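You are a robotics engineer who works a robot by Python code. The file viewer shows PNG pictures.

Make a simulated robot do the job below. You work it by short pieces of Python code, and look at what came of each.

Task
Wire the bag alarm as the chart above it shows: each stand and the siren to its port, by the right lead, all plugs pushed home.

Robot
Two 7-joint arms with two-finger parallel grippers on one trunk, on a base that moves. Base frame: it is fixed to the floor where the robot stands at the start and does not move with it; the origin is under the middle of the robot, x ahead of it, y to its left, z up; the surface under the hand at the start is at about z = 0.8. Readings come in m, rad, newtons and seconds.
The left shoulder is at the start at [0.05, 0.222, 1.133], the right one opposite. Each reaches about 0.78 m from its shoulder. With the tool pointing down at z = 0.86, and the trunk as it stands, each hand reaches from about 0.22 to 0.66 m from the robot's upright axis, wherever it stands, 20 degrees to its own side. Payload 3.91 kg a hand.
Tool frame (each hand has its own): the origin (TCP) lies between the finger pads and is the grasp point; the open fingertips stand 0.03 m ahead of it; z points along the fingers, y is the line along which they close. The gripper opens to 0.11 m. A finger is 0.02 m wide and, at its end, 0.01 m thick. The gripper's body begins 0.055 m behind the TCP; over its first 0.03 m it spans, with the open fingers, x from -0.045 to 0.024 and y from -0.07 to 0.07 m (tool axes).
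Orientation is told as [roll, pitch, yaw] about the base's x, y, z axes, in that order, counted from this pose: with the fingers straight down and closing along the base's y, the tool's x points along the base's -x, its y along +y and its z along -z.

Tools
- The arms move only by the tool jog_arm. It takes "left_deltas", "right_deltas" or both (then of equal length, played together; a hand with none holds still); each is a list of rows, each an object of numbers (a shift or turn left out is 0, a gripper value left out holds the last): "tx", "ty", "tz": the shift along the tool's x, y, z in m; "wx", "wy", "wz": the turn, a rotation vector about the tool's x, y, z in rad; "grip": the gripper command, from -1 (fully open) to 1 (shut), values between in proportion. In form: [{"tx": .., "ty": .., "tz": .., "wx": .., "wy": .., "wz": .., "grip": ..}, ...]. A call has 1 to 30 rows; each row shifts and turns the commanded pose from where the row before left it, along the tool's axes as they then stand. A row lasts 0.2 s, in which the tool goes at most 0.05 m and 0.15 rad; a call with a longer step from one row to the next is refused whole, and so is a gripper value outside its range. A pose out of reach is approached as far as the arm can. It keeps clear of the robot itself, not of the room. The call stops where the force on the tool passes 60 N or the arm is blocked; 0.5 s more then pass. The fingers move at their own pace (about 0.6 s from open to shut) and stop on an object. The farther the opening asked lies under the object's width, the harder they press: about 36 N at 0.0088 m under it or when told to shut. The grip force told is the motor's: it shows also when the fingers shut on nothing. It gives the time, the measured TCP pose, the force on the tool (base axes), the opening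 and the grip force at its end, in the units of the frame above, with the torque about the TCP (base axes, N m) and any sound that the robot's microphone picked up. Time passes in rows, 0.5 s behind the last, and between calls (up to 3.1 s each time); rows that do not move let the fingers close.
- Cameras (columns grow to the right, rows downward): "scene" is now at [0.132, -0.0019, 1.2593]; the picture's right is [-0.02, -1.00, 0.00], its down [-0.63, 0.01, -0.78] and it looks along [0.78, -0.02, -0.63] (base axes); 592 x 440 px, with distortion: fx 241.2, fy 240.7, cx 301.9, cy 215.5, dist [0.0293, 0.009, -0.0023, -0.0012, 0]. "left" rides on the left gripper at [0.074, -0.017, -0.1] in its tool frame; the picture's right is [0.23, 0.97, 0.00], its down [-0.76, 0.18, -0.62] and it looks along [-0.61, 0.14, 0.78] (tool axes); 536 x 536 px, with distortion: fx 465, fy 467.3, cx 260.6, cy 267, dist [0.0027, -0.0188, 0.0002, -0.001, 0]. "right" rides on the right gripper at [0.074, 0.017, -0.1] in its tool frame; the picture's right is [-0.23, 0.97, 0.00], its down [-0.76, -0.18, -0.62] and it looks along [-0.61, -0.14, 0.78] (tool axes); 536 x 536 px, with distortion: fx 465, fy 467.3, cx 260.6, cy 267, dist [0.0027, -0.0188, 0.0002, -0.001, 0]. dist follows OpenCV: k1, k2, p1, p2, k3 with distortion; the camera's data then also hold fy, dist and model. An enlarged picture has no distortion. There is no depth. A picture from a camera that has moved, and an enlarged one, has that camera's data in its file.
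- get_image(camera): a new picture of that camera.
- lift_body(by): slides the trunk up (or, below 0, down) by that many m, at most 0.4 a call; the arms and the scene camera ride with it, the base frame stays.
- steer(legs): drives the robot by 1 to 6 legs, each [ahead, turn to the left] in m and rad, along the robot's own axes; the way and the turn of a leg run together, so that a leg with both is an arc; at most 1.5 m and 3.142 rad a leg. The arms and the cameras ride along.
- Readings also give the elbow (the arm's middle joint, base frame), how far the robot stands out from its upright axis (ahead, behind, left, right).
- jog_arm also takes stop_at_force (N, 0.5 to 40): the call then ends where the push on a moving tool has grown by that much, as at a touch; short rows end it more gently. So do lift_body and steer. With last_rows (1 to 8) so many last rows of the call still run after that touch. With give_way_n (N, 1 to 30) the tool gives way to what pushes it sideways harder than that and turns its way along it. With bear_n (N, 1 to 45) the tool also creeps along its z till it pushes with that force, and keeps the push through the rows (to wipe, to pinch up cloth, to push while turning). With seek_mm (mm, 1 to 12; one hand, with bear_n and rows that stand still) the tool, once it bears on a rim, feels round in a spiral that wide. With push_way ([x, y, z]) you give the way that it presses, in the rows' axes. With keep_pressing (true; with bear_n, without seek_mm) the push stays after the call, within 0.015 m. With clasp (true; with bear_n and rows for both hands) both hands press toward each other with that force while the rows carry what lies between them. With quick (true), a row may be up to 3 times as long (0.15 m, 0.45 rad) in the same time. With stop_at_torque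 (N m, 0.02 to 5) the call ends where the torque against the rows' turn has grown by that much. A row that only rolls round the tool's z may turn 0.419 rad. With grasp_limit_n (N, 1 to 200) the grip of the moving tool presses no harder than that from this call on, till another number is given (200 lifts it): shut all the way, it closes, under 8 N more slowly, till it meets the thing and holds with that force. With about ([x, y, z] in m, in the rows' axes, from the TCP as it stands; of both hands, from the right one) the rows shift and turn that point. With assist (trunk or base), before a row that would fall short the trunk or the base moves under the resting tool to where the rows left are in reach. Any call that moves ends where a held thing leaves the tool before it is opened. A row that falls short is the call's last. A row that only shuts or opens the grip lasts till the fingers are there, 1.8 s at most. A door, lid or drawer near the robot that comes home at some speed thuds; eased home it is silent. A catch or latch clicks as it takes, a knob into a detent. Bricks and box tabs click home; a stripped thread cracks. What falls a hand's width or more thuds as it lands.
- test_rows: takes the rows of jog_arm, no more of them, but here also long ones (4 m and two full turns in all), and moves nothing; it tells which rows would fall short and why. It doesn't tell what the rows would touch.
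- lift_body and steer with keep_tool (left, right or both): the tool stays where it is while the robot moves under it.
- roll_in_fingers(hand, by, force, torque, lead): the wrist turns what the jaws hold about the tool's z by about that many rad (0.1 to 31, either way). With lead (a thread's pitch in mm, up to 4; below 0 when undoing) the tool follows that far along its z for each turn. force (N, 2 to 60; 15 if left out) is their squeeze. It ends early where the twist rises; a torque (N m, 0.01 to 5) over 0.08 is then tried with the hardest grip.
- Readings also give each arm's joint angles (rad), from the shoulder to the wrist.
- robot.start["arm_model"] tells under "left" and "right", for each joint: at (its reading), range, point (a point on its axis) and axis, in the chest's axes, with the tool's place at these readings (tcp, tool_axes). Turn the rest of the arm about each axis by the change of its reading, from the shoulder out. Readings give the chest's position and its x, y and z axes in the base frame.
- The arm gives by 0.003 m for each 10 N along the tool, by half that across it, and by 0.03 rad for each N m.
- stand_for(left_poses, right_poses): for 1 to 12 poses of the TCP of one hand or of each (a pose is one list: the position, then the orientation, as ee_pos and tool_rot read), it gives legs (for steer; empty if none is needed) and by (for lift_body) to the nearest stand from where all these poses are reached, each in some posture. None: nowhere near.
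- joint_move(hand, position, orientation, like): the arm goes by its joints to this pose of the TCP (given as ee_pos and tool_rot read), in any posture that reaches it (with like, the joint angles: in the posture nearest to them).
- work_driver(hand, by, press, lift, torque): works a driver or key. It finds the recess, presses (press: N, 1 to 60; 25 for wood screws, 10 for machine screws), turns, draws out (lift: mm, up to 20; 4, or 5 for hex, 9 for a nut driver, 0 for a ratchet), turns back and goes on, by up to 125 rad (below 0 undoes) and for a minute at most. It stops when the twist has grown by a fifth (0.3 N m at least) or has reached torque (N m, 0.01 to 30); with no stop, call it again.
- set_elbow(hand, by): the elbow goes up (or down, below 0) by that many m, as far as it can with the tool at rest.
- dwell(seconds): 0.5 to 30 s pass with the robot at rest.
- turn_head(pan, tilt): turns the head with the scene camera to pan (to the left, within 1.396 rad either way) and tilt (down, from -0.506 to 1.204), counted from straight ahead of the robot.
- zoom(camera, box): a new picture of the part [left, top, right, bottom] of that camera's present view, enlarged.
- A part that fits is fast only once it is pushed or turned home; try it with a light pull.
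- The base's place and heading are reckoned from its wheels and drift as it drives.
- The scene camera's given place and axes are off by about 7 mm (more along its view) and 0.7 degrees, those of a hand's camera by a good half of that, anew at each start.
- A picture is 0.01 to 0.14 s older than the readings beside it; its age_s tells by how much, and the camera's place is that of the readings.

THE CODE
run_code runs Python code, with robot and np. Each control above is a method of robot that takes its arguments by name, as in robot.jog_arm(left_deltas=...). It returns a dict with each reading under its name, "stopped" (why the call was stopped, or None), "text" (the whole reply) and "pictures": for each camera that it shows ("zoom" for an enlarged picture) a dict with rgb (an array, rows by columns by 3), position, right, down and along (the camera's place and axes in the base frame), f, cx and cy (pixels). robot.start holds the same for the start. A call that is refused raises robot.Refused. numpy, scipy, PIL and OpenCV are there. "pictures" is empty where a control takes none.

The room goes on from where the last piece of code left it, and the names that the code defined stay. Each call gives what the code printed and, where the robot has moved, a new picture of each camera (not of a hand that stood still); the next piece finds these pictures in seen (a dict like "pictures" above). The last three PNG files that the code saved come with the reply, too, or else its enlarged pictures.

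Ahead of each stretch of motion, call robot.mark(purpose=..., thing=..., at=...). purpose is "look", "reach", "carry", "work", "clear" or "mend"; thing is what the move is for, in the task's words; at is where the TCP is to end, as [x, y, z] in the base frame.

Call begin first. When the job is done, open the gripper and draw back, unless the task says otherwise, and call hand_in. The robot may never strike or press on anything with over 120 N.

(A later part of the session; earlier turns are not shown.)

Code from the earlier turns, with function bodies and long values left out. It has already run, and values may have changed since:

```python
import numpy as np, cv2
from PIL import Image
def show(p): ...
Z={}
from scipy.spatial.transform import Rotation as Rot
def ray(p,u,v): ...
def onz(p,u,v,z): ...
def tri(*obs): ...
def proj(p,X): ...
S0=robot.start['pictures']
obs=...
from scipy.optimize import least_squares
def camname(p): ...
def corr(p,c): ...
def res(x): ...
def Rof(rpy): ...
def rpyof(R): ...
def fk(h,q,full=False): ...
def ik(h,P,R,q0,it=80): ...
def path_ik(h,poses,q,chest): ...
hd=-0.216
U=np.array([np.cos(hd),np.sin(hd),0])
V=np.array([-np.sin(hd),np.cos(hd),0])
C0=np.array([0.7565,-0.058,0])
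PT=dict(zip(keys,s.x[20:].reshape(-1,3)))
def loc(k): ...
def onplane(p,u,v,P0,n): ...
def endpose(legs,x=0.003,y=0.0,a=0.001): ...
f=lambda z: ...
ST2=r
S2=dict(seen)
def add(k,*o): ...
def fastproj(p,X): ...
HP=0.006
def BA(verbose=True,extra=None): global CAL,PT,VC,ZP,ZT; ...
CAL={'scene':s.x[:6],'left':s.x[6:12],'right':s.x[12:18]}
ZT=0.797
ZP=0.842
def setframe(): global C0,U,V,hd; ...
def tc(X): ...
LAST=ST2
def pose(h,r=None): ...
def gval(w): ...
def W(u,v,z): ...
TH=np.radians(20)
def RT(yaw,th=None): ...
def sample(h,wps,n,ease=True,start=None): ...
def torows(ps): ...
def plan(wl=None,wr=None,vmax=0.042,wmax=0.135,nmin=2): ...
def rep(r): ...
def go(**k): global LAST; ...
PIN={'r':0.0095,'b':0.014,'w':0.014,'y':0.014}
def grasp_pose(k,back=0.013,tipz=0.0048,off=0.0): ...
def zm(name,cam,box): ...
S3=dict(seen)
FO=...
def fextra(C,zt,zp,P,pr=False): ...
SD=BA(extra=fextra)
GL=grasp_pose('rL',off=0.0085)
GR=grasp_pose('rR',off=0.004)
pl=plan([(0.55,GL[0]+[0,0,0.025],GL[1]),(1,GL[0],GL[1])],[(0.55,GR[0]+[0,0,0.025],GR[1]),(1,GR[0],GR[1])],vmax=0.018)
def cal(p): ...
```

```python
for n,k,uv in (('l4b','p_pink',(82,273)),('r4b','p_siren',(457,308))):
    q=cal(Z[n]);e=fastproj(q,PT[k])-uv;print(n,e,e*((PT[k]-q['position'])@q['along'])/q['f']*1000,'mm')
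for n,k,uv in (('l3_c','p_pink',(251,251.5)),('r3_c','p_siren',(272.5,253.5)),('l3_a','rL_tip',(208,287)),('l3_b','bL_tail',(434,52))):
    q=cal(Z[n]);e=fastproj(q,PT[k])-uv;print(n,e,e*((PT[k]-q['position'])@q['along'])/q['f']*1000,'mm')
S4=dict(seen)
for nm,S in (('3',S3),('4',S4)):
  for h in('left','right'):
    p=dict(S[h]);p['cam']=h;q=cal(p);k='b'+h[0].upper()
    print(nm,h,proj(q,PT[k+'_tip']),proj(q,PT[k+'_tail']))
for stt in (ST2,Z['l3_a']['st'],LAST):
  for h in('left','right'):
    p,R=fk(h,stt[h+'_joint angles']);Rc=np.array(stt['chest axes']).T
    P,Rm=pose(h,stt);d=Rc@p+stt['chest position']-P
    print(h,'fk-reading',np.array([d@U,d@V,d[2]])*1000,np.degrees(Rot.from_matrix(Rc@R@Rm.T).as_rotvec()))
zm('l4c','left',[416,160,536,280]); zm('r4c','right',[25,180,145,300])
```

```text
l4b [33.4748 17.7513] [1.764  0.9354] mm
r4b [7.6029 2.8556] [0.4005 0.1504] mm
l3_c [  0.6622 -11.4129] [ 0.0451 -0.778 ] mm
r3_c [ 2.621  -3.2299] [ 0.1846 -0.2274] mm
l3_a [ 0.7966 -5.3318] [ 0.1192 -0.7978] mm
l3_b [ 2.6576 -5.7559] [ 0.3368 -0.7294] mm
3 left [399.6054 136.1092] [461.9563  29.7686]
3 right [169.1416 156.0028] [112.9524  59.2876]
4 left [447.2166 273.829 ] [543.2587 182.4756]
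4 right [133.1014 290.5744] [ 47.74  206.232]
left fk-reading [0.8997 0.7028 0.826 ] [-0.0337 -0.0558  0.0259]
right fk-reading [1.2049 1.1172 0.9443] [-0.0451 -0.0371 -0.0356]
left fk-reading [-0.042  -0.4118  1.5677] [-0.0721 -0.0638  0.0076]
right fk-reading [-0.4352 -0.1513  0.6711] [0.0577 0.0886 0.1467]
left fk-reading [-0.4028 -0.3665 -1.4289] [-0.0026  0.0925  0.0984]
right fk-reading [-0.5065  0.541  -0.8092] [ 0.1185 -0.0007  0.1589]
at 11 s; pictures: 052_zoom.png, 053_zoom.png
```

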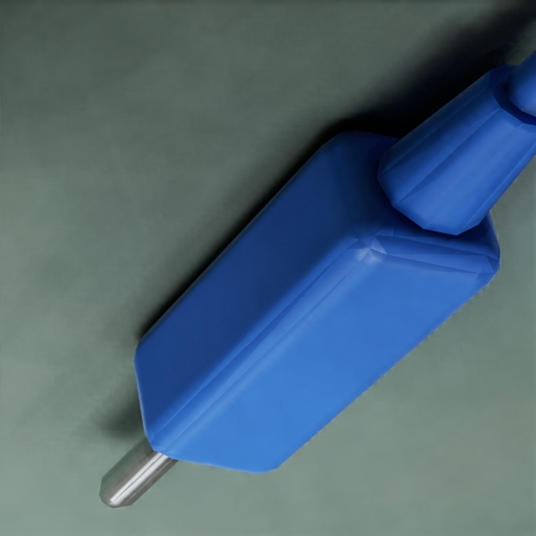

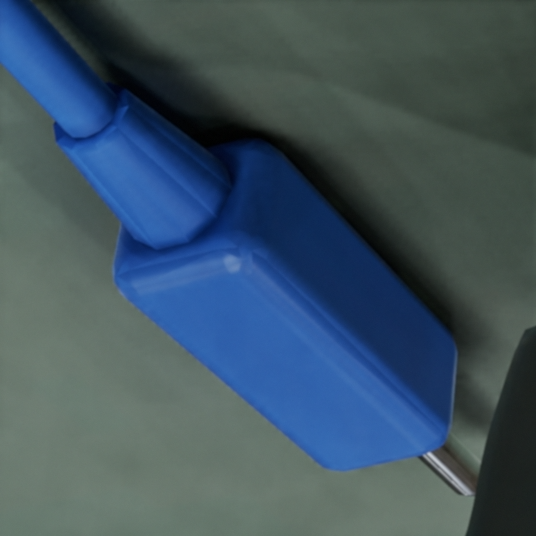

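```python
import inspect
add('p_pink',('l4b',82,273)); add('p_siren',('r4b',457,308)); add('rL_tip',('l4',173,347)); add('rR_tip',('r4',331,385)); add('bL_tip',('l4c',113,497)); add('bR_tail',('r4c',88,113))
def BA(verbose=True,extra=fextra):
    global CAL,PT,ZT,ZP,VC,ODO
    keys=list(obs);views=sorted({p['view'] for k in keys for p,_,_ in obs[k]});nv=len(views)
    pics={id(p):p for k in keys for p,_,_ in obs[k]}
    def unpack(x):
        C={'scene':x[0:6],'left':x[6:12],'right':x[12:18]}
        return C,x[18],x[19],x[20:23],dict(zip(views,x[23:23+6*nv].reshape(-1,6))),dict(zip(keys,x[23+6*nv:].reshape(-1,3)))
    def res(x,rep=False):
        C,zt,zp,od,VV,P=unpack(x);o=[];cp={}
        Ro=Rot.from_rotvec([0,0,od[2]]).as_matrix()
        for i,p in pics.items():
            q=corr(p,C[p['cam']]+VV[p['view']])
            if p.get('old'):
                q['position']=Ro@q['position']+[od[0],od[1],0]
                for a in('right','down','along'):q[a]=Ro@q[a]
            cp[i]=q
        for k in keys:
            X=P[k]
            for p,u,v in obs[k]:
                q=cp[id(p)];dist=np.linalg.norm(X-q['position'])
                sg=np.hypot(0.7,(0.0003 if k[0]!='p' else 0.00008)*p['f']/dist)
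                e=fastproj(q,X)-[u,v];o+=list(e/sg)
                if rep and np.abs(e/sg).max()>2.5:print('outlier',k,p['view'],e)
            if 'tip' in k or 'tail' in k:o.append((X[2]-zt-(0.0058 if k[0]=='r' else HP))/0.0003)
            elif k[0]=='p':o.append((X[2]-zp)/0.0001)
        o+=list(x[0:3]/0.007)+list(x[3:6]/0.009)+list(x[6:9]/0.003)+list(x[9:12]/0.005)+list(x[12:15]/0.003)+list(x[15:18]/0.005)+list(od/0.01)
        for v in views:o+=list(VV[v][:3]/0.0008)+list(VV[v][3:]/(0.002 if v[0]=='s' else 0.004))
        if extra:o+=extra(C,zt,zp,P)
        return np.array(o)
    x0=np.r_[np.concatenate([CAL[c] for c in('scene','left','right')]),ZT,ZP,np.zeros(3),np.concatenate([VC.get(v,np.zeros(6)) for v in views]),np.concatenate([PT[k] if k in PT else tri(*obs[k])[0] for k in keys])]
    s=least_squares(res,x0,x_scale=0.003,method='lm',max_nfev=3000)
    CAL,ZT,ZP,ODO,VC,PT=unpack(s.x);res(s.x,True)
    sd=np.sqrt(np.diag(np.linalg.inv(s.jac.T@s.jac)))
    if verbose:
        print('cost',s.cost,len(s.fun)-len(s.x),'ZT',ZT,'ZP',ZP,sd[18:20],'odo',ODO)
        for i,c in enumerate(('scene','left','right')):print(c,CAL[c],sd[6*i:6*i+6])
        for v in views[:]:print(v,VC[v]*1000)
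    return dict(zip(keys,sd[23+6*nv:].reshape(-1,3)))
SD=BA();setframe()
for k in PT:print(k,tc(PT[k]),SD[k])
def true_tool(p):
    """tool pose as seen: reading corrected by this view's fitted error"""
    h=p['cam'];P,R=pose(h,p['st']);a=corr(p,CAL[h]);b=corr(p,CAL[h]+VC[p['view']])
    Ra=np.array([a['right'],a['down'],a['along']]).T;Rb=np.array([b['right'],b['down'],b['along']]).T
    dR=Rb@Ra.T;return b['position']+dR@(P-a['position']),dR@R
for n in('l4','r4'):
    P,R=true_tool(Z[n]);print(n,tc(P),tc(pose(Z[n]['cam'])[0]),np.degrees(rpyof(R)-[0,0,hd]),'rear corner',tc(P+R@[0.01,0,0.03]))
```

```text
cost 33.941374266179665 198 ZT 0.7971832414760608 ZP 0.8448276663245545 [0.0008 0.0007] odo [-0.0009  0.001  -0.006 ]
scene [ 0.0057 -0.0043 -0.0135  0.0048  0.0115  0.0032] [0.0012 0.0013 0.0008 0.002  0.0022 0.0018]
left [-0.0007 -0.0009 -0.0018 -0.      0.0003  0.002 ] [0.0005 0.0005 0.0006 0.0028 0.0029 0.0023]
right [-0.0036 -0.0037  0.0037  0.0031  0.0023  0.0022] [0.0005 0.0005 0.0005 0.0029 0.0028 0.0022]
left10.6 [ 0.6922  0.0815 -0.438   0.2833  2.3786 -0.2191]
left9.0 [-0.2735 -0.7253 -0.1831  3.4335 -1.9526  0.6849]
left[0.287, 0.164, 1.263] [ 0.0794  0.0273  0.0726 -0.1467  0.2418  1.2347]
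left[0.516, 0.16, 1.262] [ 0.1463  0.0551 -0.1564 -1.4818  1.5451  1.1285]
right10.6 [ 0.173  -0.3225  0.1257  0.9017  1.6673 -0.5812]
right9.0 [ 0.1103 -0.2442 -0.5486  1.8435  0.0574 -1.6951]
right[0.305, -0.12, 1.264] [-0.0916  0.1124 -0.2423 -0.832   0.809   1.6485]
right[0.472, -0.123, 1.265] [ 0.2811 -0.1067  0.0189  1.894   3.0106  1.8918]
scene[0.122, 0.0, 1.242] [-0.0764 -0.1086 -0.2804 -0.0055  0.0537 -0.0642]
scene[0.132, -0.002, 1.259] [ 0.0846 -0.2219 -0.0157 -0.1526  0.0401 -0.44  ]
scene[0.32, 0.036, 1.242] [0.0657 0.2746 0.1205 0.3937 0.4755 0.6632]
heading -0.22901240355799538 [ 0.7509 -0.0615  0.    ]
yR_tip [-0.3027 -0.2366  0.006 ] [0.0007 0.0008 0.0008]
yR_tail [-0.3035 -0.1829  0.006 ] [0.0006 0.0008 0.0008]
wR_tip [-0.2477 -0.3512  0.006 ] [0.0008 0.0009 0.0008]
wR_tail [-0.2479 -0.2973  0.006 ] [0.0007 0.0008 0.0008]
bR_tip [-0.1266 -0.3015  0.006 ] [0.0007 0.0008 0.0008]
bR_tail [-0.128  -0.2477  0.0058] [0.0006 0.0007 0.0008]
rR_tip [-0.0611 -0.2927  0.0059] [0.0007 0.0008 0.0008]
rR_tail [-0.0608 -0.2432  0.0058] [0.0006 0.0007 0.0008]
yL_tip [-0.312   0.3619  0.0059] [0.0009 0.001  0.0008]
yL_tail [-0.3109  0.3083  0.0061] [0.0008 0.0009 0.0008]
wL_tip [-0.2503  0.247   0.0059] [0.0007 0.0008 0.0008]
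wL_tail [-0.25    0.1934  0.0061] [0.0007 0.0007 0.0008]
bL_tip [-0.1426  0.2966  0.006 ] [0.0007 0.0007 0.0008]
bL_tail [-0.141   0.2427  0.006 ] [0.0007 0.0007 0.0008]
rL_tip [-0.0566  0.2968  0.0058] [0.0008 0.0007 0.0008]
rL_tail [-0.0565  0.2475  0.0059] [0.0007 0.0007 0.0008]
p1 [-0.      0.0736  0.0476] [0.0007 0.0006 0.0007]
p2 [-0.      0.0374  0.0476] [0.0007 0.0006 0.0007]
p3 [0.     0.0014 0.0476] [0.0007 0.0006 0.0007]
p4 [ 0.     -0.0346  0.0476] [0.0007 0.0006 0.0007]
pS [-0.0001 -0.0777  0.0477] [0.0007 0.0006 0.0007]
p_pink [0.     0.2879 0.0477] [0.0008 0.0007 0.0007]
p_green [0.     0.1676 0.0476] [0.0007 0.0006 0.0007]
p_cream [-0.     -0.1678  0.0476] [0.0007 0.0006 0.0007]
p_siren [ 0.0001 -0.2879  0.0477] [0.0007 0.0008 0.0007]
l4 [-0.0663  0.2628  0.0372] [-0.0654  0.2634  0.037 ] [ -0.4579 -20.0722  90.3997] rear corner [-0.066   0.2637  0.0056]
r4 [-0.0634 -0.261   0.0339] [-0.0639 -0.2611  0.0343] [ -0.0243 -20.1301 -90.4355] rear corner [-0.0635 -0.262   0.0023]
at 11 s; pictures: none, as the robot has not moved
```

```python
def rel(h,d,g=None):
    P,R=pose(h);t=R.T@np.array(d,float);row=dict(tx=float(t[0]),ty=float(t[1]),tz=float(t[2]))
    if g is not None:row['grip']=g
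    return row
robot.mark(purpose="reach", thing="red lead's plugs", at=pose('right')[0].tolist())
L=[rel('left',[0,0,-0.0036],gval(0.030)),dict(grip=gval(0.02)),dict(grip=gval(0.012)),dict(grip=1.0),dict(grip=1.0)]
Rr=[rel('right',[0,0,-0.0007],gval(0.030)),dict(grip=gval(0.02)),dict(grip=gval(0.012)),dict(grip=1.0),dict(grip=1.0)]
r=go(left_deltas=L,right_deltas=Rr)
zm('l5','left',[170,90,350,270]); zm('r5','right',[170,90,350,270])
```

```text
t 11.8 stopped None
left tc [-0.0655  0.2632  0.0346] rpy [ -0.17 -20.05  90.41] w 0.0107 ff 35.8 F [-1.1  0.6  2.4] q [1.538, 0.618, -1.946, 1.436, 1.356, -1.438, 2.449]
right tc [-0.0643 -0.2611  0.0343] rpy [  0.11 -19.94 -89.95] w 0.0108 ff 36.0 F [-0.1 -0.  -0.1] q [1.499, 0.627, -1.885, 1.445, -1.815, 1.477, -0.679]
chest [0.2001, 0.0617, 1.1352] [0.1998, 0.0605, -0.221]
  >> left joints allow a turn about the tool's z of: [5.411, -0.524]
  >> right joints allow a turn about the tool's z of: [3.665, -2.269]
at 12 s; pictures: scene, right, left, 055_zoom.png, 056_zoom.png
```

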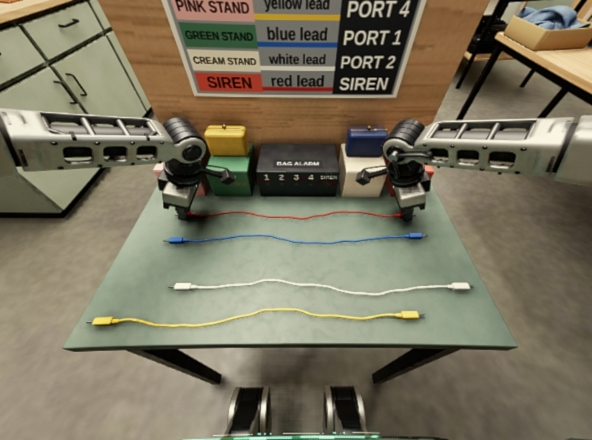

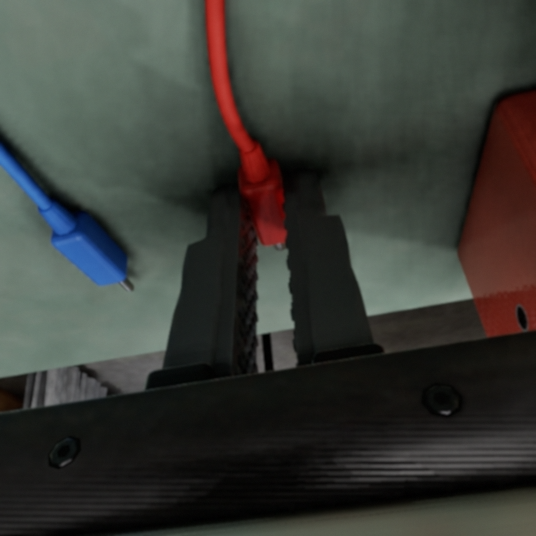

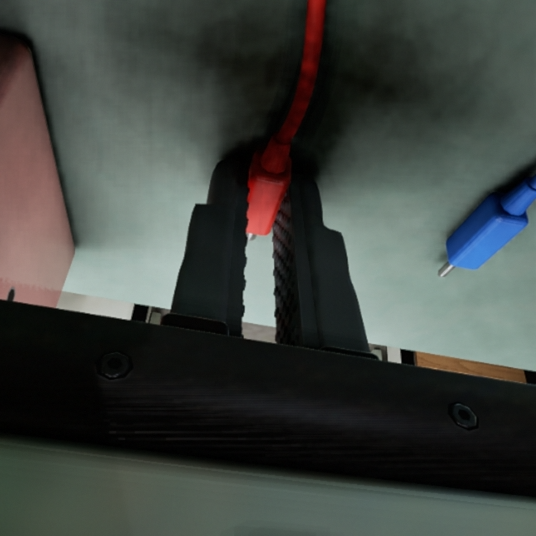

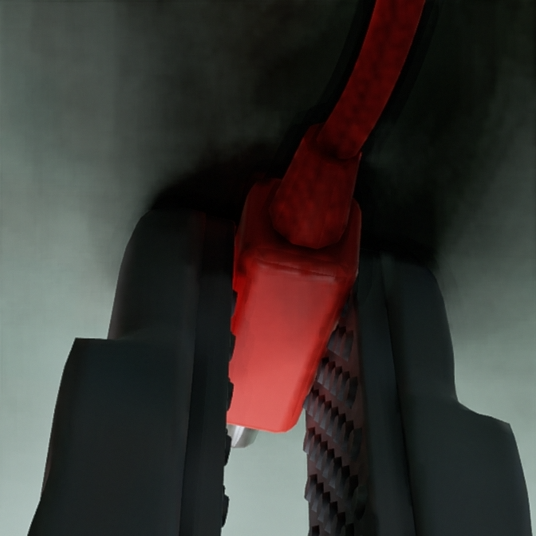

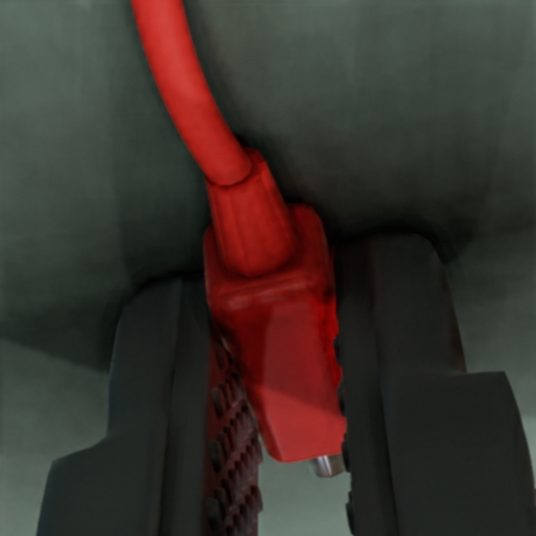

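```python
def tool_cam(p):
    """calibrated camera picture expressed in the tool frame"""
    h=p['cam'];P,R=pose(h,p['st']);q=corr(p,CAL[h]);q['position']=R.T@(q['position']-P)
    for a in('right','down','along'):q[a]=R.T@q[a]
    return q
def ony(q,u,v,y=0.0):
    o,d=ray(q,u,v);return o+d*(y-o[1])/d[1]
HELD={}
def held_from_table(h,k,ztip=None):
    P,R=pose(h);tip=PT[k+'_tip'].copy();t=R.T@(tip-P)
    n=R[:,1];a=np.cross(n,[0,0,1.]);a/=np.linalg.norm(a);a*=np.sign(a@(-R[:,0]))
    t[1]=0;ax=R.T@a;HELD[h]=dict(tip=t,ax=ax,L=np.linalg.norm(PT[k+'_tip']-PT[k+'_tail']));print(h,HELD[h])
held_from_table('left','rL');held_from_table('right','rR')
for h,n,tail in(('left','l5',(335,141)),('right','r5',(234,167))):
    q=tool_cam(Z[n]);H=HELD[h];print(h,'cam in tool',q['position'],'pred tip',fastproj(q,H['tip']),'pred tail',fastproj(q,H['tip']-H['L']*H['ax']),'seen tail',tail)
def ins_pose(h,port,gap,dv=0.0,dz=0.0):
    H=HELD[h];th=np.arctan2(H['ax'][2],-H['ax'][0]);R=Rof([0,-th,hd])
    return PT[port]-gap*U+dv*V+[0,0,dz]-R@H['tip'],R
PR=ins_pose('right','p_siren',0.035,dv=0.009);print(tc(PR[0]))
PL0,RL0=pose('left');PR0,RR0=pose('right')
wl=[(0.3,W(-0.072,0.24,0.058),RT(np.radians(88))),(1,W(-0.075,0.15,0.08),RT(np.radians(60)))]
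wr=[(0.3,W(-0.072,-0.258,0.062),RT(np.radians(-75))),(0.7,W(-0.076,-0.27,0.076),RT(np.radians(-30))),(1,PR[0],PR[1])]
pl=plan(wl,wr);print(len(pl['left_deltas']),robot.test_rows(**pl)['text'])
```

```text
left {'tip': array([-0.0216,  0.    ,  0.0386]), 'ax': array([-0.9394, -0.    ,  0.3429]), 'L': np.float64(0.04936688323626207)}
right {'tip': array([-0.02  ,  0.    ,  0.0375]), 'ax': array([-0.9401,  0.    ,  0.341 ]), 'L': np.float64(0.04950368695269101)}
left cam in tool [ 0.0748 -0.0176 -0.1004] pred tip [232.0206 443.6821] pred tail [331.6477 149.4509] seen tail (335, 141)
right cam in tool [ 0.0749  0.0128 -0.0977] pred tip [342.994  448.7789] pred tail [249.5175 143.1047] seen tail (234, 167)
[-0.0666 -0.2789  0.0761]
21 every row is in reach
at 12 s; pictures: scene
```

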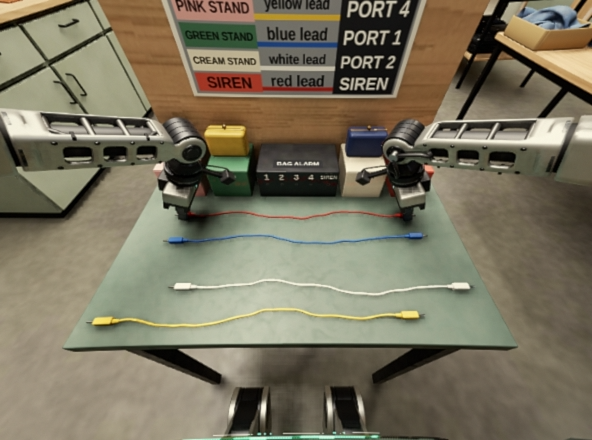

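```python
for n in ('l3_a','l4','l4b','l4c','l5','r3_a','r4','r4b','r4c','r5'):
    p=Z[n];h=p['cam'];P,R=pose(h,p['st'])
    print(n,R.T@(p['position']-P),R.T@p['along'],R.T@p['right'],p['age_s'])
rz=robot.zoom(camera='right',box=[170,90,350,270]);print(rz['text']);p=rz['pictures']['zoom'];show(p);show(Z['r5']);show(seen['right'])
print(LAST['right_ee_pos'],LAST['right_tool_rot']);show(LAST['pictures']['right']) if 'right' in LAST['pictures'] else print(LAST['pictures'].keys())
```

```text
l3_a [ 0.072  -0.0165 -0.1021] [-0.6083  0.143   0.7806] [ 0.2284  0.9735 -0.0003] 0.036
l4 [ 0.0726 -0.018  -0.0989] [-0.6079  0.1446  0.7807] [ 0.2277  0.9738 -0.0032] 0.042
l4b [ 0.0726 -0.018  -0.0989] [-0.6079  0.1446  0.7807] [ 0.2277  0.9738 -0.0032] 0.042
l4c [ 0.0726 -0.018  -0.0989] [-0.6079  0.1446  0.7807] [ 0.2277  0.9738 -0.0032] 0.042
l5 [ 0.0731 -0.0165 -0.0996] [-0.6073  0.1398  0.7821] [ 0.224   0.9746 -0.0004] 0.029
r3_a [ 0.0727  0.0172 -0.102 ] [-0.6061 -0.1406  0.7829] [-0.2263  0.9741 -0.0002] 0.035
r4 [ 0.075   0.016  -0.1021] [-0.6062 -0.139   0.783 ] [-0.2243  0.9745 -0.0007] 0.041
r4b [ 0.075   0.016  -0.1021] [-0.6062 -0.139   0.783 ] [-0.2243  0.9745 -0.0007] 0.041
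r4c [ 0.075   0.016  -0.1021] [-0.6062 -0.139   0.783 ] [-0.2243  0.9745 -0.0007] 0.041
r5 [ 0.0734  0.0163 -0.1029] [-0.6066 -0.1424  0.7822] [-0.2276  0.9738  0.0008] 0.028
2.98 times; it has an f, cx and cy of its own
{'position': [0.6682, -0.2034, 0.9032], 'right': [0.9002, -0.4283, 0.0787], 'down': [-0.2881, -0.4503, 0.8451], 'along': [-0.3265, -0.7835, -0.5287], 'f': 1384.3, 'cx': 269.4, 'cy': 525.8, 'age_s': 0.028, 'rgb': None}
Traceback (most recent call last):
  File "code30", line 5, in <module>
    rz=robot.zoom(camera='right',box=[170,90,350,270]);print(rz['text']);p=rz['pictures']['zoom'];show(p);show(Z['r5']);show(seen['right'])
                                                                                                          ~~~~^^^^^^^^^
  File "code2", line 2, in show
    def show(p): print({k:(np.round(v,4).tolist() if k!='rgb' and k!='model' else None) for k,v in p.items()})
                           ~~~~~~~~^^^^^
numpy._core._exceptions._UFuncNoLoopError: ufunc 'multiply' did not contain a loop with signature matching types (dtype('<U5'), dtype('float64')) -> None
at 12 s; pictures: 060_zoom.png
```

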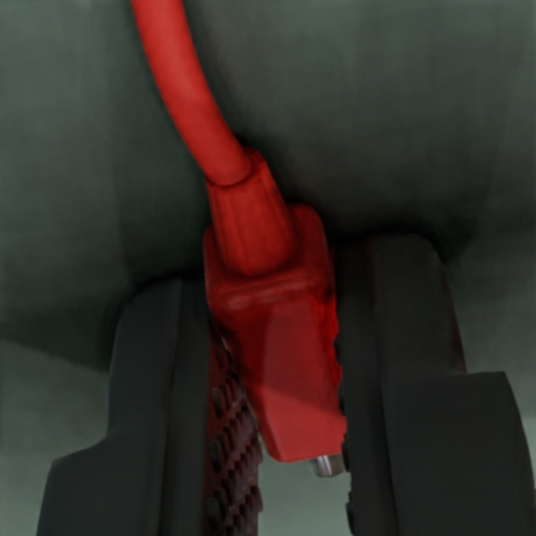

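```python
def show(p): print({k:np.round(p[k],4).tolist() for k in('position','right','down','along','f','cx','cy')})
show(Z['r4']);show(Z['r5']);show(S4['right']);show(seen['right']);show(Z['l4']);show(Z['l5']);show(S4['left']);show(seen['left'])
def camR(p):
    U_,_,Vt=np.linalg.svd(np.array([p['right'],p['down'],p['along']]).T);return U_@Vt
MOUNT={}
for h,sg in(('left',-1),('right',1)):
    t=np.array([0.074,0.017*sg,-0.1])
    Rs=[pose(h,p['st'])[1].T@camR(p) for p in Z.values() if p.get('cam')==h and 'st' in p]+[pose(h,robot.start)[1].T@camR(S0[h]),pose(h,ST2)[1].T@camR(S2[h])]
    MOUNT[h]=(t,Rot.from_matrix(np.array(Rs)).mean().as_matrix());print(MOUNT[h][1].T, pose(h,robot.start)[1].T@(S0[h]['position']-pose(h,robot.start)[0]),pose(h,ST2)[1].T@(S2[h]['position']-pose(h,ST2)[0]))
print(LAST['pictures'].keys())
for h in LAST['pictures']:
    if h!='scene':print(h,pose(h)[1].T@(LAST['pictures'][h]['position']-pose(h)[0]))
```

```text
{'position': [0.67, -0.2025, 0.9015], 'right': [0.8973, -0.4346, 0.0771], 'down': [-0.2888, -0.4461, 0.8471], 'along': [-0.3338, -0.7823, -0.5258], 'f': 1083.2, 'cx': 257.2, 'cy': 435.0}
{'position': [0.6682, -0.2034, 0.9032], 'right': [0.9002, -0.4283, 0.0787], 'down': [-0.2881, -0.4503, 0.8451], 'along': [-0.3265, -0.7835, -0.5287], 'f': 1384.3, 'cx': 269.4, 'cy': 525.8}
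{'position': [0.67, -0.2025, 0.9015], 'right': [0.8973, -0.4346, 0.0771], 'down': [-0.2888, -0.4461, 0.8471], 'along': [-0.3338, -0.7823, -0.5258], 'f': 465.0, 'cx': 260.6, 'cy': 267.0}
{'position': [0.6682, -0.2034, 0.9032], 'right': [0.9002, -0.4283, 0.0787], 'down': [-0.2881, -0.4503, 0.8451], 'along': [-0.3265, -0.7835, -0.5287], 'f': 465.0, 'cx': 260.6, 'cy': 267.0}
{'position': [0.741, 0.1063, 0.9023], 'right': [-0.9965, 0.0095, -0.0835], 'down': [-0.066, 0.5279, 0.8468], 'along': [0.0522, 0.8493, -0.5253], 'f': 1083.2, 'cx': 257.2, 'cy': 435.0}
{'position': [0.74, 0.1058, 0.9003], 'right': [-0.9968, 0.01, -0.0792], 'down': [-0.0619, 0.5291, 0.8463], 'along': [0.0504, 0.8485, -0.5268], 'f': 1384.3, 'cx': 269.4, 'cy': 525.8}
{'position': [0.741, 0.1063, 0.9023], 'right': [-0.9965, 0.0095, -0.0835], 'down': [-0.066, 0.5279, 0.8468], 'along': [0.0522, 0.8493, -0.5253], 'f': 465.0, 'cx': 260.6, 'cy': 267.0}
{'position': [0.74, 0.1058, 0.9003], 'right': [-0.9968, 0.01, -0.0792], 'down': [-0.0619, 0.5291, 0.8463], 'along': [0.0504, 0.8485, -0.5268], 'f': 465.0, 'cx': 260.6, 'cy': 267.0}
[[ 0.2275  0.9738 -0.0011]
 [-0.7608  0.1771 -0.6243]
 [-0.6077  0.1429  0.7812]] [ 0.0733 -0.0176 -0.0993] [ 0.0729 -0.0167 -0.1009]
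[[-0.2264  0.974  -0.    ]
 [-0.7621 -0.1772 -0.6227]
 [-0.6065 -0.1409  0.7825]] [ 0.0735  0.0181 -0.0994] [ 0.0724  0.0186 -0.1025]
dict_keys([])
at 12 s; pictures: none, as the robot has not moved
```

```python
def tool_cam(p,C=None):
    h=p['cam'];q={k:p[k] for k in('f','cx','cy','fy','dist') if k in p};q['position']=MOUNT[h][0].copy();q['right'],q['down'],q['along']=MOUNT[h][1].T
    return corr(q,(C or CAL)[h])
def fextra(C,zt,zp,P,pr=False):
    o=[]
    for p,u,v,sg,sd in FO:
        h=p['cam'];w=p['st'][h+'_grip_width']
        e=fastproj(tool_cam(p,C),np.array([0.0095,sg*(w/2+0.0002),0.03]))-[u,v]
        o+=list(e/np.hypot(sd,0.0003*p['f']/0.15))
        if pr:print(h,sg,w,e*0.15/p['f']*1000,'mm')
    return o
def fuse(p):
    """average the picture's camera pose with that from the TCP reading"""
    if 'st' not in p or p['cam']=='scene' or p.get('fused'):return
    h=p['cam'];P,R=pose(h,p['st']);p['position']=0.5*(p['position']+P+R@MOUNT[h][0])
    Rm=Rot.from_matrix(np.array([camR(p),R@MOUNT[h][1]])).mean().as_matrix();p['right'],p['down'],p['along']=Rm.T;p['fused']=True
for n,p in Z.items():
    if n[:2] in('l2','r2'):p['st']=ST2
    if p.get('old') and p['cam']!='scene':p['st']=robot.start
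    fuse(p)
SD=BA(extra=fextra);setframe();fextra(CAL,0,0,0,True)
for k in PT:print(k,tc(PT[k]))
def true_tool(p,vc=None):
    h=p['cam'];b=corr(p,CAL[h]+(VC[p['view']] if vc is None else vc));a=tool_cam(p)
    R=camR(b)@camR(a).T;return b['position']-R@a['position'],R
for n in('l4','r4'):
    P,R=true_tool(Z[n]);print(n,tc(P),tc(pose(Z[n]['cam'],Z[n]['st'])[0]),np.degrees(rpyof(R)-[0,0,hd]),'rear corner',tc(P+R@[0.01,0,0.03]))
```

```text
cost 29.12252203297704 198 ZT 0.7988248575443722 ZP 0.8465716763330857 [0.0007 0.0007] odo [-0.0009  0.0006 -0.0057]
scene [ 0.0056 -0.0061 -0.0143  0.0042  0.0118  0.0028] [0.0012 0.0013 0.0008 0.002  0.0021 0.0017]
left [-0.0006  0.0016 -0.0021  0.0012 -0.0008  0.0014] [0.0005 0.0005 0.0006 0.0028 0.0029 0.0023]
right [-0.0029 -0.0013  0.0025  0.0029  0.0029  0.0028] [0.0005 0.0005 0.0005 0.0029 0.0028 0.0021]
left10.6 [ 0.3654 -0.5853 -0.4066  2.208   1.5374  0.7375]
left9.0 [-0.3148 -0.4998 -0.7315  3.2664 -1.4458  0.1606]
left[0.287, 0.164, 1.263] [ 0.0756 -0.1522 -0.0501  1.2879  0.0266  0.9009]
left[0.516, 0.16, 1.262] [ 0.1552  0.0598 -0.4624 -0.3811  1.0294  0.4817]
right10.6 [-0.2048 -0.8032 -0.4392  2.494   0.8902 -1.4336]
right9.0 [ 0.1506 -0.2962 -0.4864  1.8918  0.3364 -1.9834]
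right[0.305, -0.12, 1.264] [-0.0715  0.0181  0.0807  0.3244  0.0816  1.5606]
right[0.472, -0.123, 1.265] [ 0.1715  0.0093 -0.287   1.1048  1.8615  0.6774]
scene[0.122, 0.0, 1.242] [-0.0925 -0.0765 -0.4072  0.0299  0.0652  0.0764]
scene[0.132, -0.002, 1.259] [ 0.037  -0.3005  0.1592 -0.0573  0.0318 -0.3347]
scene[0.32, 0.036, 1.242] [0.1286 0.298  0.0616 0.2369 0.4865 0.3978]
heading -0.2278978730248987 [ 0.751  -0.0618  0.    ]
left -1 0.0361 [0.3931 0.3237] mm
left 1 0.0361 [-0.3934 -0.0623] mm
right 1 0.0361 [-0.3979  0.2031] mm
right -1 0.0361 [ 0.3835 -0.115 ] mm
right 1 0.1099 [-0.0709  0.2065] mm
left -1 0.1098 [0.1978 0.0828] mm
left 1 0.1098 [-0.376  -0.1796] mm
right -1 0.1099 [ 0.1331 -0.3193] mm
yR_tip [-0.3026 -0.2364  0.006 ]
yR_tail [-0.3033 -0.1826  0.006 ]
wR_tip [-0.2476 -0.3511  0.006 ]
wR_tail [-0.2478 -0.2972  0.006 ]
bR_tip [-0.1265 -0.3014  0.006 ]
bR_tail [-0.1278 -0.2477  0.0058]
rR_tip [-0.061  -0.2926  0.0059]
rR_tail [-0.0607 -0.2431  0.0058]
yL_tip [-0.3115  0.362   0.0059]
yL_tail [-0.3105  0.3085  0.0061]
wL_tip [-0.2499  0.2472  0.0059]
wL_tail [-0.2496  0.1936  0.006 ]
bL_tip [-0.1423  0.2966  0.0059]
bL_tail [-0.1407  0.2428  0.006 ]
rL_tip [-0.0564  0.2967  0.0058]
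rL_tail [-0.0564  0.2473  0.0059]
p1 [-0.      0.0736  0.0477]
p2 [0.     0.0374 0.0478]
p3 [0.     0.0015 0.0477]
p4 [ 0.0001 -0.0346  0.0477]
pS [-0.0001 -0.0776  0.0478]
p_pink [-0.      0.2876  0.0478]
p_green [0.     0.1675 0.0477]
p_cream [-0.     -0.1677  0.0477]
p_siren [ 0.     -0.2877  0.0478]
l4 [-0.0652  0.2636  0.0346] [-0.0653  0.2636  0.0354] [ -0.3987 -19.9709  90.2626] rear corner [-0.065   0.2644  0.003 ]
r4 [-0.0645 -0.259   0.0328] [-0.0644 -0.2608  0.0327] [ -0.0696 -20.0063 -90.4223] rear corner [-0.0646 -0.2599  0.0011]
at 12 s; pictures: none, as the robot has not moved
```

```python
def fit_held(h,k,p,tail,tipuv=None,P=None,R=None):
    fuse(p)
    if P is None:P,R=true_tool(p,np.zeros(6))
    t0=R.T@(PT[k+'_tip']-P);ax=np.array([-np.cos(TH),0,np.sin(TH)]);L=PIN[k[0]]+0.04;q=tool_cam(p)
    def res(x):
        tip=np.array([x[0],x[1],x[2]]);o=list((fastproj(q,tip-L*ax)-tail)/(0.0002*p['f']/0.13))
        if tipuv is not None:o+=list((fastproj(q,tip-0.001*ax)-tipuv)/(0.0003*p['f']/0.16))
        return o+[(x[0]-t0[0])/0.001,x[1]/0.0004,(x[2]-t0[2])/0.001]
    s=least_squares(res,[t0[0],0,t0[2]],x_scale=0.001)
    HELD[h]=dict(tip=s.x,ax=ax,L=L,pin=PIN[k[0]],rad=0.00275 if k[0]=='r' else 0.00175);print(h,'prior',t0,'fit',s.x,np.round(s.fun,1))
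def overlay(p,h,name=None,extra=[],gamma=0.7):
    q=tool_cam(p);H=HELD[h];ax=H['ax'];ey=np.array([0,1.,0]);ez=np.cross(ax,ey);ez*=-np.sign(ez[2])
    im=np.clip(255*(p['rgb']/255.)**gamma,0,255).astype(np.uint8);im=cv2.resize(im,None,fx=1.5,fy=1.5,interpolation=cv2.INTER_CUBIC)
    def px(X):return tuple(int(round(c*16)) for c in (fastproj(q,X)+0.5)*1.5-0.5)
    def line(a,b,c=(0,255,0)):cv2.line(im,px(a),px(b),c,1,cv2.LINE_AA,4)
    def circ(C,r,c=(0,255,255)):
        pts=[C+r*(np.cos(t)*ey+np.sin(t)*ez) for t in np.linspace(0,2*np.pi,25)]
        for a,b in zip(pts,pts[1:]):line(a,b,c)
    F=H['tip']-H['pin']*ax;B=F-0.028*ax;w=0.006
    cs=[(w,w),(-w,w),(-w,-w),(w,-w)]
    for (a,b),(c,d) in zip(cs,cs[1:]+cs[:1]):
        line(F+a*ey+b*ez,B+a*ey+b*ez);line(B+a*ey+b*ez,B+c*ey+d*ez)
    line(F+w*ey+w*ez,F-w*ey+w*ez)
    circ(H['tip']-0.001*ax,H['rad']);circ(H['tip']-H['L']*ax,0.0025)
    for C,r in extra:circ(C,r,(255,255,0))
    Image.fromarray(im).save(name or h+'_ov.png')
fit_held('left','rL',Z['l5'],(335,141));fit_held('right','rR',Z['r5'],(234,167))
overlay(Z['l5'],'left');overlay(Z['r5'],'right')
```

```text
left prior [-0.0215 -0.0091  0.0366] fit [-0.0218  0.0001  0.0364] [-0.1 -0.1 -0.3  0.3 -0.2]
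right prior [-0.0205  0.0042  0.0375] fit [-0.022  -0.0002  0.0367] [ 0.2 -0.4 -1.5 -0.5 -0.8]
at 12 s; pictures: left_ov.png, right_ov.png
```

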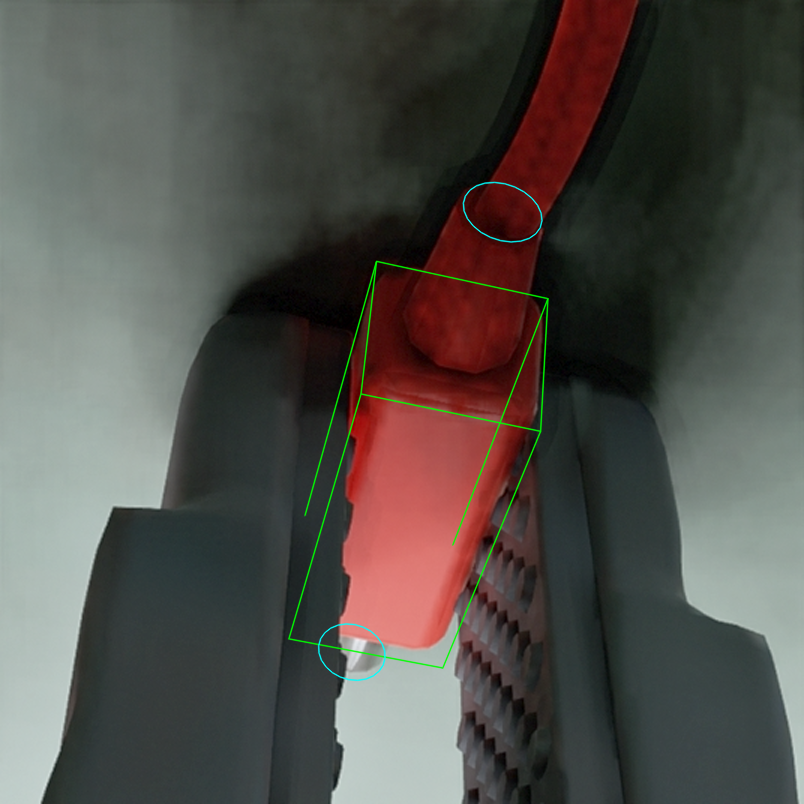

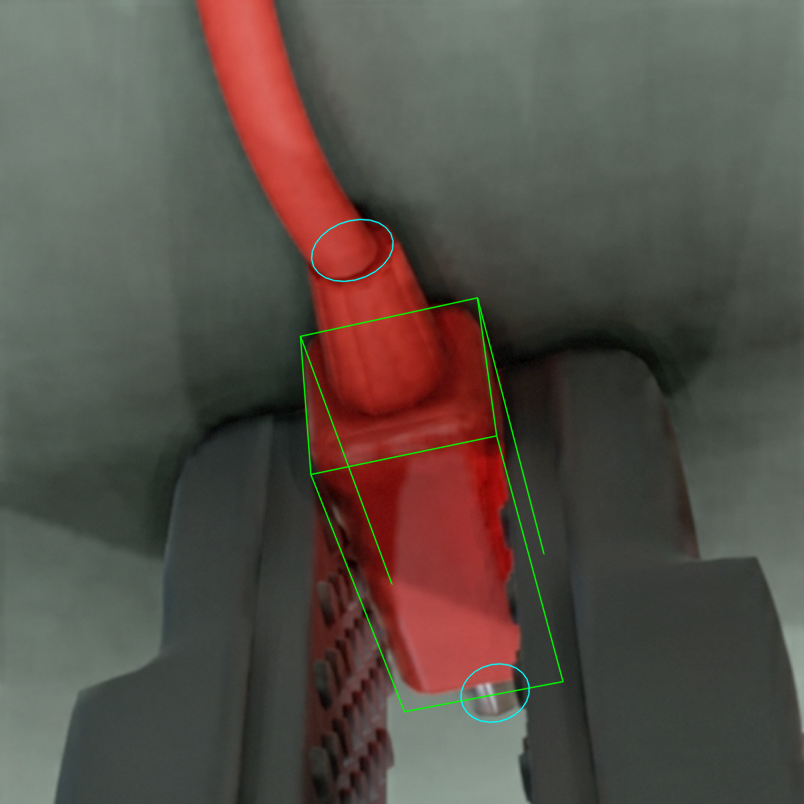

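```python
PR=ins_pose('right','p_siren',0.033,dv=0.009)
wl=[(0.25,W(-0.072,0.24,0.058),RT(np.radians(88))),(1,W(-0.075,0.16,0.08),RT(np.radians(62)))]
wr=[(0.25,W(-0.072,-0.258,0.062),RT(np.radians(-72))),(0.65,W(-0.076,-0.27,0.076),RT(np.radians(-32))),(1,PR[0],PR[1])]
pl=plan(wl,wr,wmax=0.145);print(len(pl['left_deltas']),tc(PR[0]))
robot.mark(purpose="carry", thing="red lead's plug to the siren", at=PR[0].tolist())
r=go(**pl)
zm('r6','right',[190,110,370,290+60])
```

```text
17 [-0.0662 -0.2785  0.0747]
t 15.8 stopped None
left tc [-0.0743  0.1601  0.0798] rpy [  0.   -19.88  61.99] w 0.0107 ff 35.7 F [-0.8  0.6  0.1] q [1.644, 0.473, -1.922, 1.616, 1.344, -1.466, 2.257]
right tc [-0.0668 -0.2773  0.0739] rpy [  0.   -20.11  -0.18] w 0.0108 ff 36.3 F [ 0.  -0.2  0.2] q [1.677, 0.993, -1.979, 1.812, -1.888, 1.023, -2.194]
chest [0.2007, 0.062, 1.1317] [0.1998, 0.0605, -0.221]
  >> left joints allow a turn about the tool's z of: [5.236, -0.698]
  >> right joints allow a turn about the tool's z of: [5.236, -0.873]
at 16 s; pictures: scene, right, left, 062_zoom.png
```

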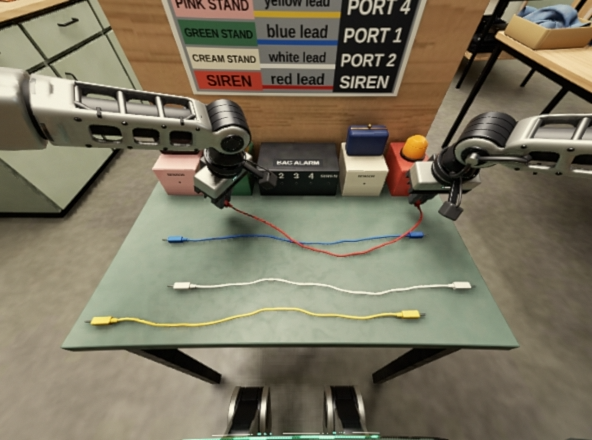

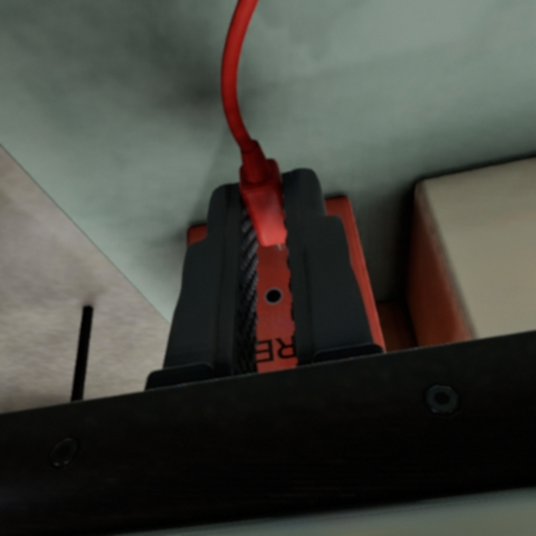

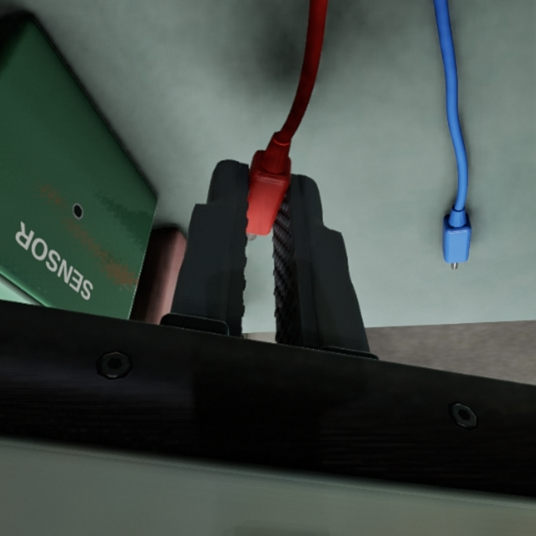

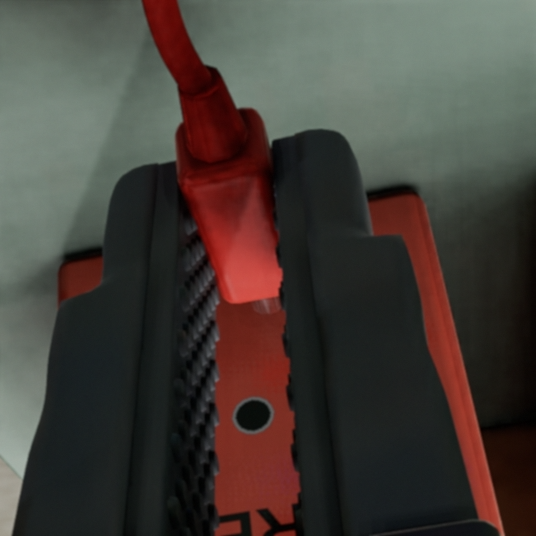

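```python
def port_delta(p,uv,port):
    h=p['cam'];fuse(p);P,R=true_tool(p,np.zeros(6));X=onplane(cal(p),*uv,PT[port],U)
    tip=P+R@HELD[h]['tip'];d=X-tip;d=np.array([d@U,d@V,d[2]])
    print(h,'seen port - map',(tc(X)-tc(PT[port]))*1000,'| port - tip (u,v,z) mm',d*1000);return d
def vec(d):return d[0]*U+d[1]*V+np.array([0,0,d[2]])
q=tool_cam(Z['r6']);H=HELD['right'];print('tail pred',fastproj(q,H['tip']-H['L']*H['ax']),'seen (199,81)')
d=port_delta(Z['r6'],(253.5,415.5),'p_siren')
P,R=pose('right');tgt=P+vec(d-[0.003,0,0])
pl=plan(None,[(0.6,P+vec(d*[0.55,0.85,0.85]),RT(0)),(1,tgt,RT(0))],vmax=0.010)
print(len(pl['right_deltas']))
robot.mark(purpose="carry", thing="red lead's plug to the siren", at=tgt.tolist())
r=go(**pl)
p=zm('r7','right',[225,195,325,295]);overlay(p,'right')
```

```text
tail pred [197.7802  79.7157] seen (199,81)
right seen port - map [-0.      0.5171  1.1504] | port - tip (u,v,z) mm [33.0813 -9.3405  1.0604]
4
t 17.1 stopped None
left tc [-0.0745  0.1603  0.0797] rpy [  0.06 -19.94  62.1 ] w 0.0107 ff 35.8 F [-0.2  0.8 -0.5] q [1.644, 0.473, -1.922, 1.616, 1.344, -1.466, 2.257]
right tc [-0.0358 -0.2886  0.0758] rpy [  0.   -20.17  -0.18] w 0.0108 ff 36.3 F [-0.7  0.7  0.8] q [1.662, 0.939, -1.957, 1.669, -1.82, 1.004, -2.299]
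chest [0.2007, 0.0619, 1.1317] [0.1998, 0.0605, -0.221]
  >> right joints allow a turn about the tool's z of: [5.411, -0.698]
at 17 s; pictures: scene, right, right_ov.png
```

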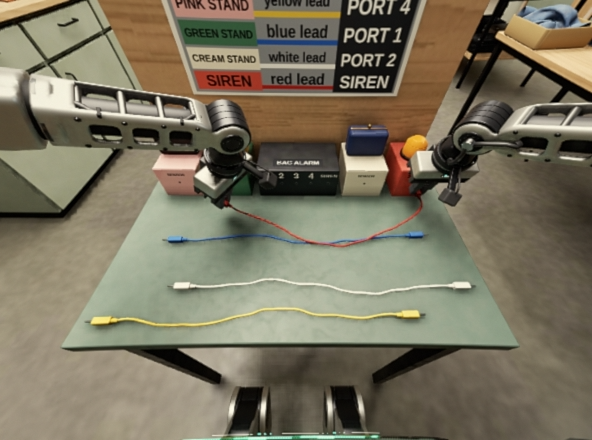

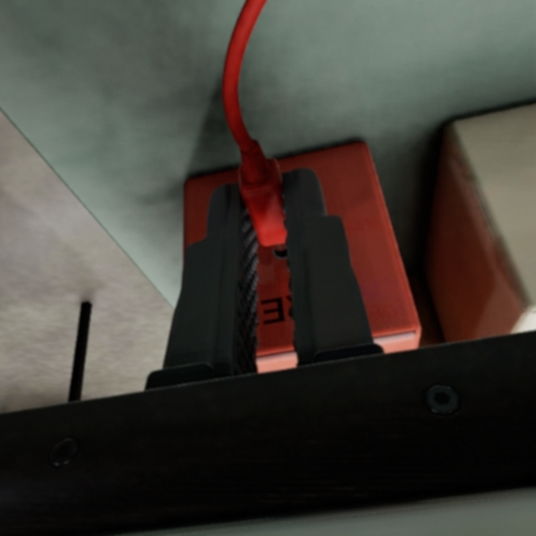

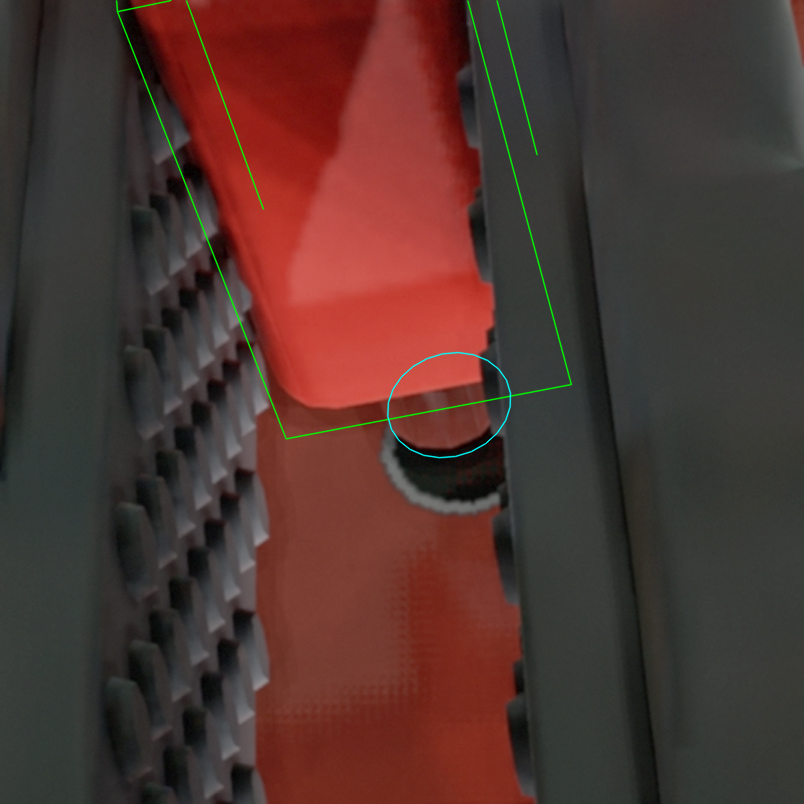

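```python
def ring_fit(p,pts,port,rad):
    """port centre from points on the ring's outer edge (zoom px)"""
    fuse(p);q=cal(p);Xs=np.array([tc(onplane(q,u,v,PT[port],U)) for u,v in pts])[:,1:]
    s=least_squares(lambda c:np.linalg.norm(Xs-c,axis=1)-rad,tc(PT[port])[1:]*0+Xs.mean(0)+[0,-rad/2],x_scale=0.001)
    print('ring resid mm',s.fun*1000);return fastproj(q,W(tc(PT[port])[0],*s.x))
q=cal(Z['r6']);print('ring dia',np.linalg.norm(onplane(q,233,418,C0,U)-onplane(q,274,413,C0,U)),np.linalg.norm(onplane(q,252,397,C0,U)-onplane(q,255,434,C0,U)))
uv=ring_fit(Z['r7'],np.array([(381,452),(390,482),(415,505),(455,515),(495,508)])/1.5,'p_siren',0.00375)
print(uv);d=port_delta(Z['r7'],uv,'p_siren')
H=HELD['right'];overlay(Z['r7'],'right',extra=[(H['tip']+d[0]*H['ax'],0.00375)])
```

```text
ring dia 0.007756063891675902 0.00778204129878557
ring resid mm [ 0.037  -0.0025 -0.027  -0.02    0.0455]
[309.5117 295.6049]
right seen port - map [-0.     -0.1025  2.1642] | port - tip (u,v,z) mm [2.1556 0.1489 0.0959]
at 17 s; pictures: right_ov.png
```

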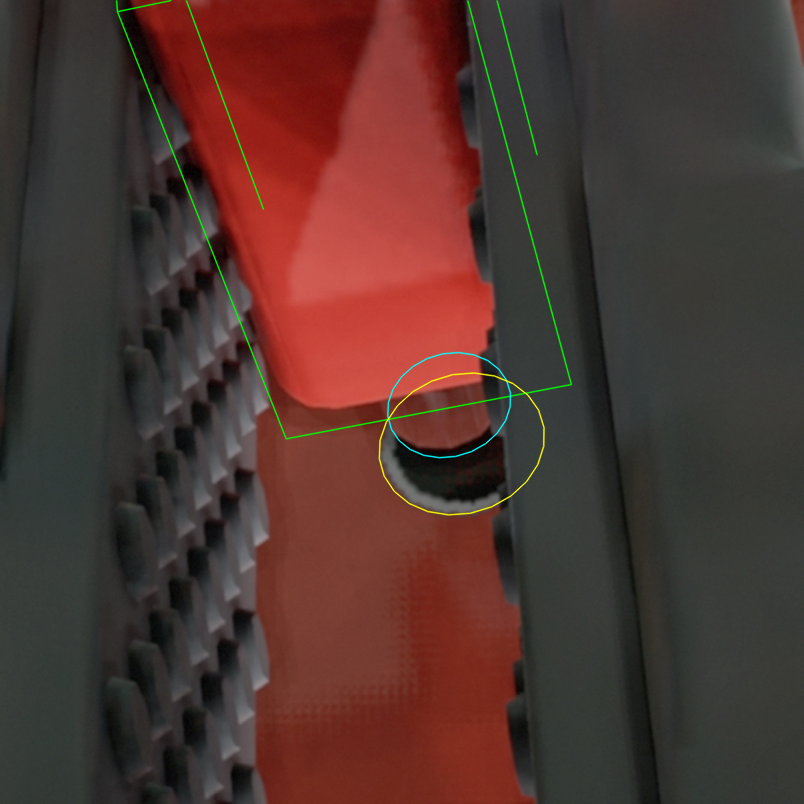

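```python
P,R=pose('right');P_before=P.copy()
robot.mark(purpose="work", thing="red lead's plug into the siren", at=(P+0.012*U).tolist())
r=go(right_deltas=[{}]*3,bear_n=18,seek_mm=3,push_way=(R.T@U).tolist())
print('moved',(tc(pose('right')[0])-tc(P_before))*1000)
p=zm('r8','right',[180,110,360,290]);overlay(p,'right')
zm('s8','scene',[370,150,450,210])
```

```text
t 20.9 stopped stopped in row 3 (right hand): it sank and bears again, or is held from two sides; the commanded pose is now the measured one
left tc [-0.0747  0.1604  0.08  ] rpy [  0.06 -19.94  62.1 ] w 0.0107 ff 36.3 F [ 0.  -0.1  0.3] q [1.644, 0.473, -1.922, 1.616, 1.344, -1.466, 2.257]
right tc [-0.0213 -0.2873  0.0764] rpy [  0.   -16.16  -0.29] w 0.0108 ff 36.6 F [-4.1 -1.5  2.3] q [1.648, 0.869, -1.932, 1.534, -1.705, 1.054, -2.405]
chest [0.2003, 0.0621, 1.1317] [0.2, 0.0604, -0.221]
  >> right joints allow a turn about the tool's z of: [5.411, -0.524]
  >> the right tool went since the first touch: [0.0078, -0.0019, 0.0016]
  >> heard: snap
  >> stopped in row 3 (right hand): it sank and bears again, or is held from two sides; the commanded pose is now the measured one
moved [14.4795  1.3051  0.6   ]
at 21 s; pictures: scene, right, right_ov.png
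```

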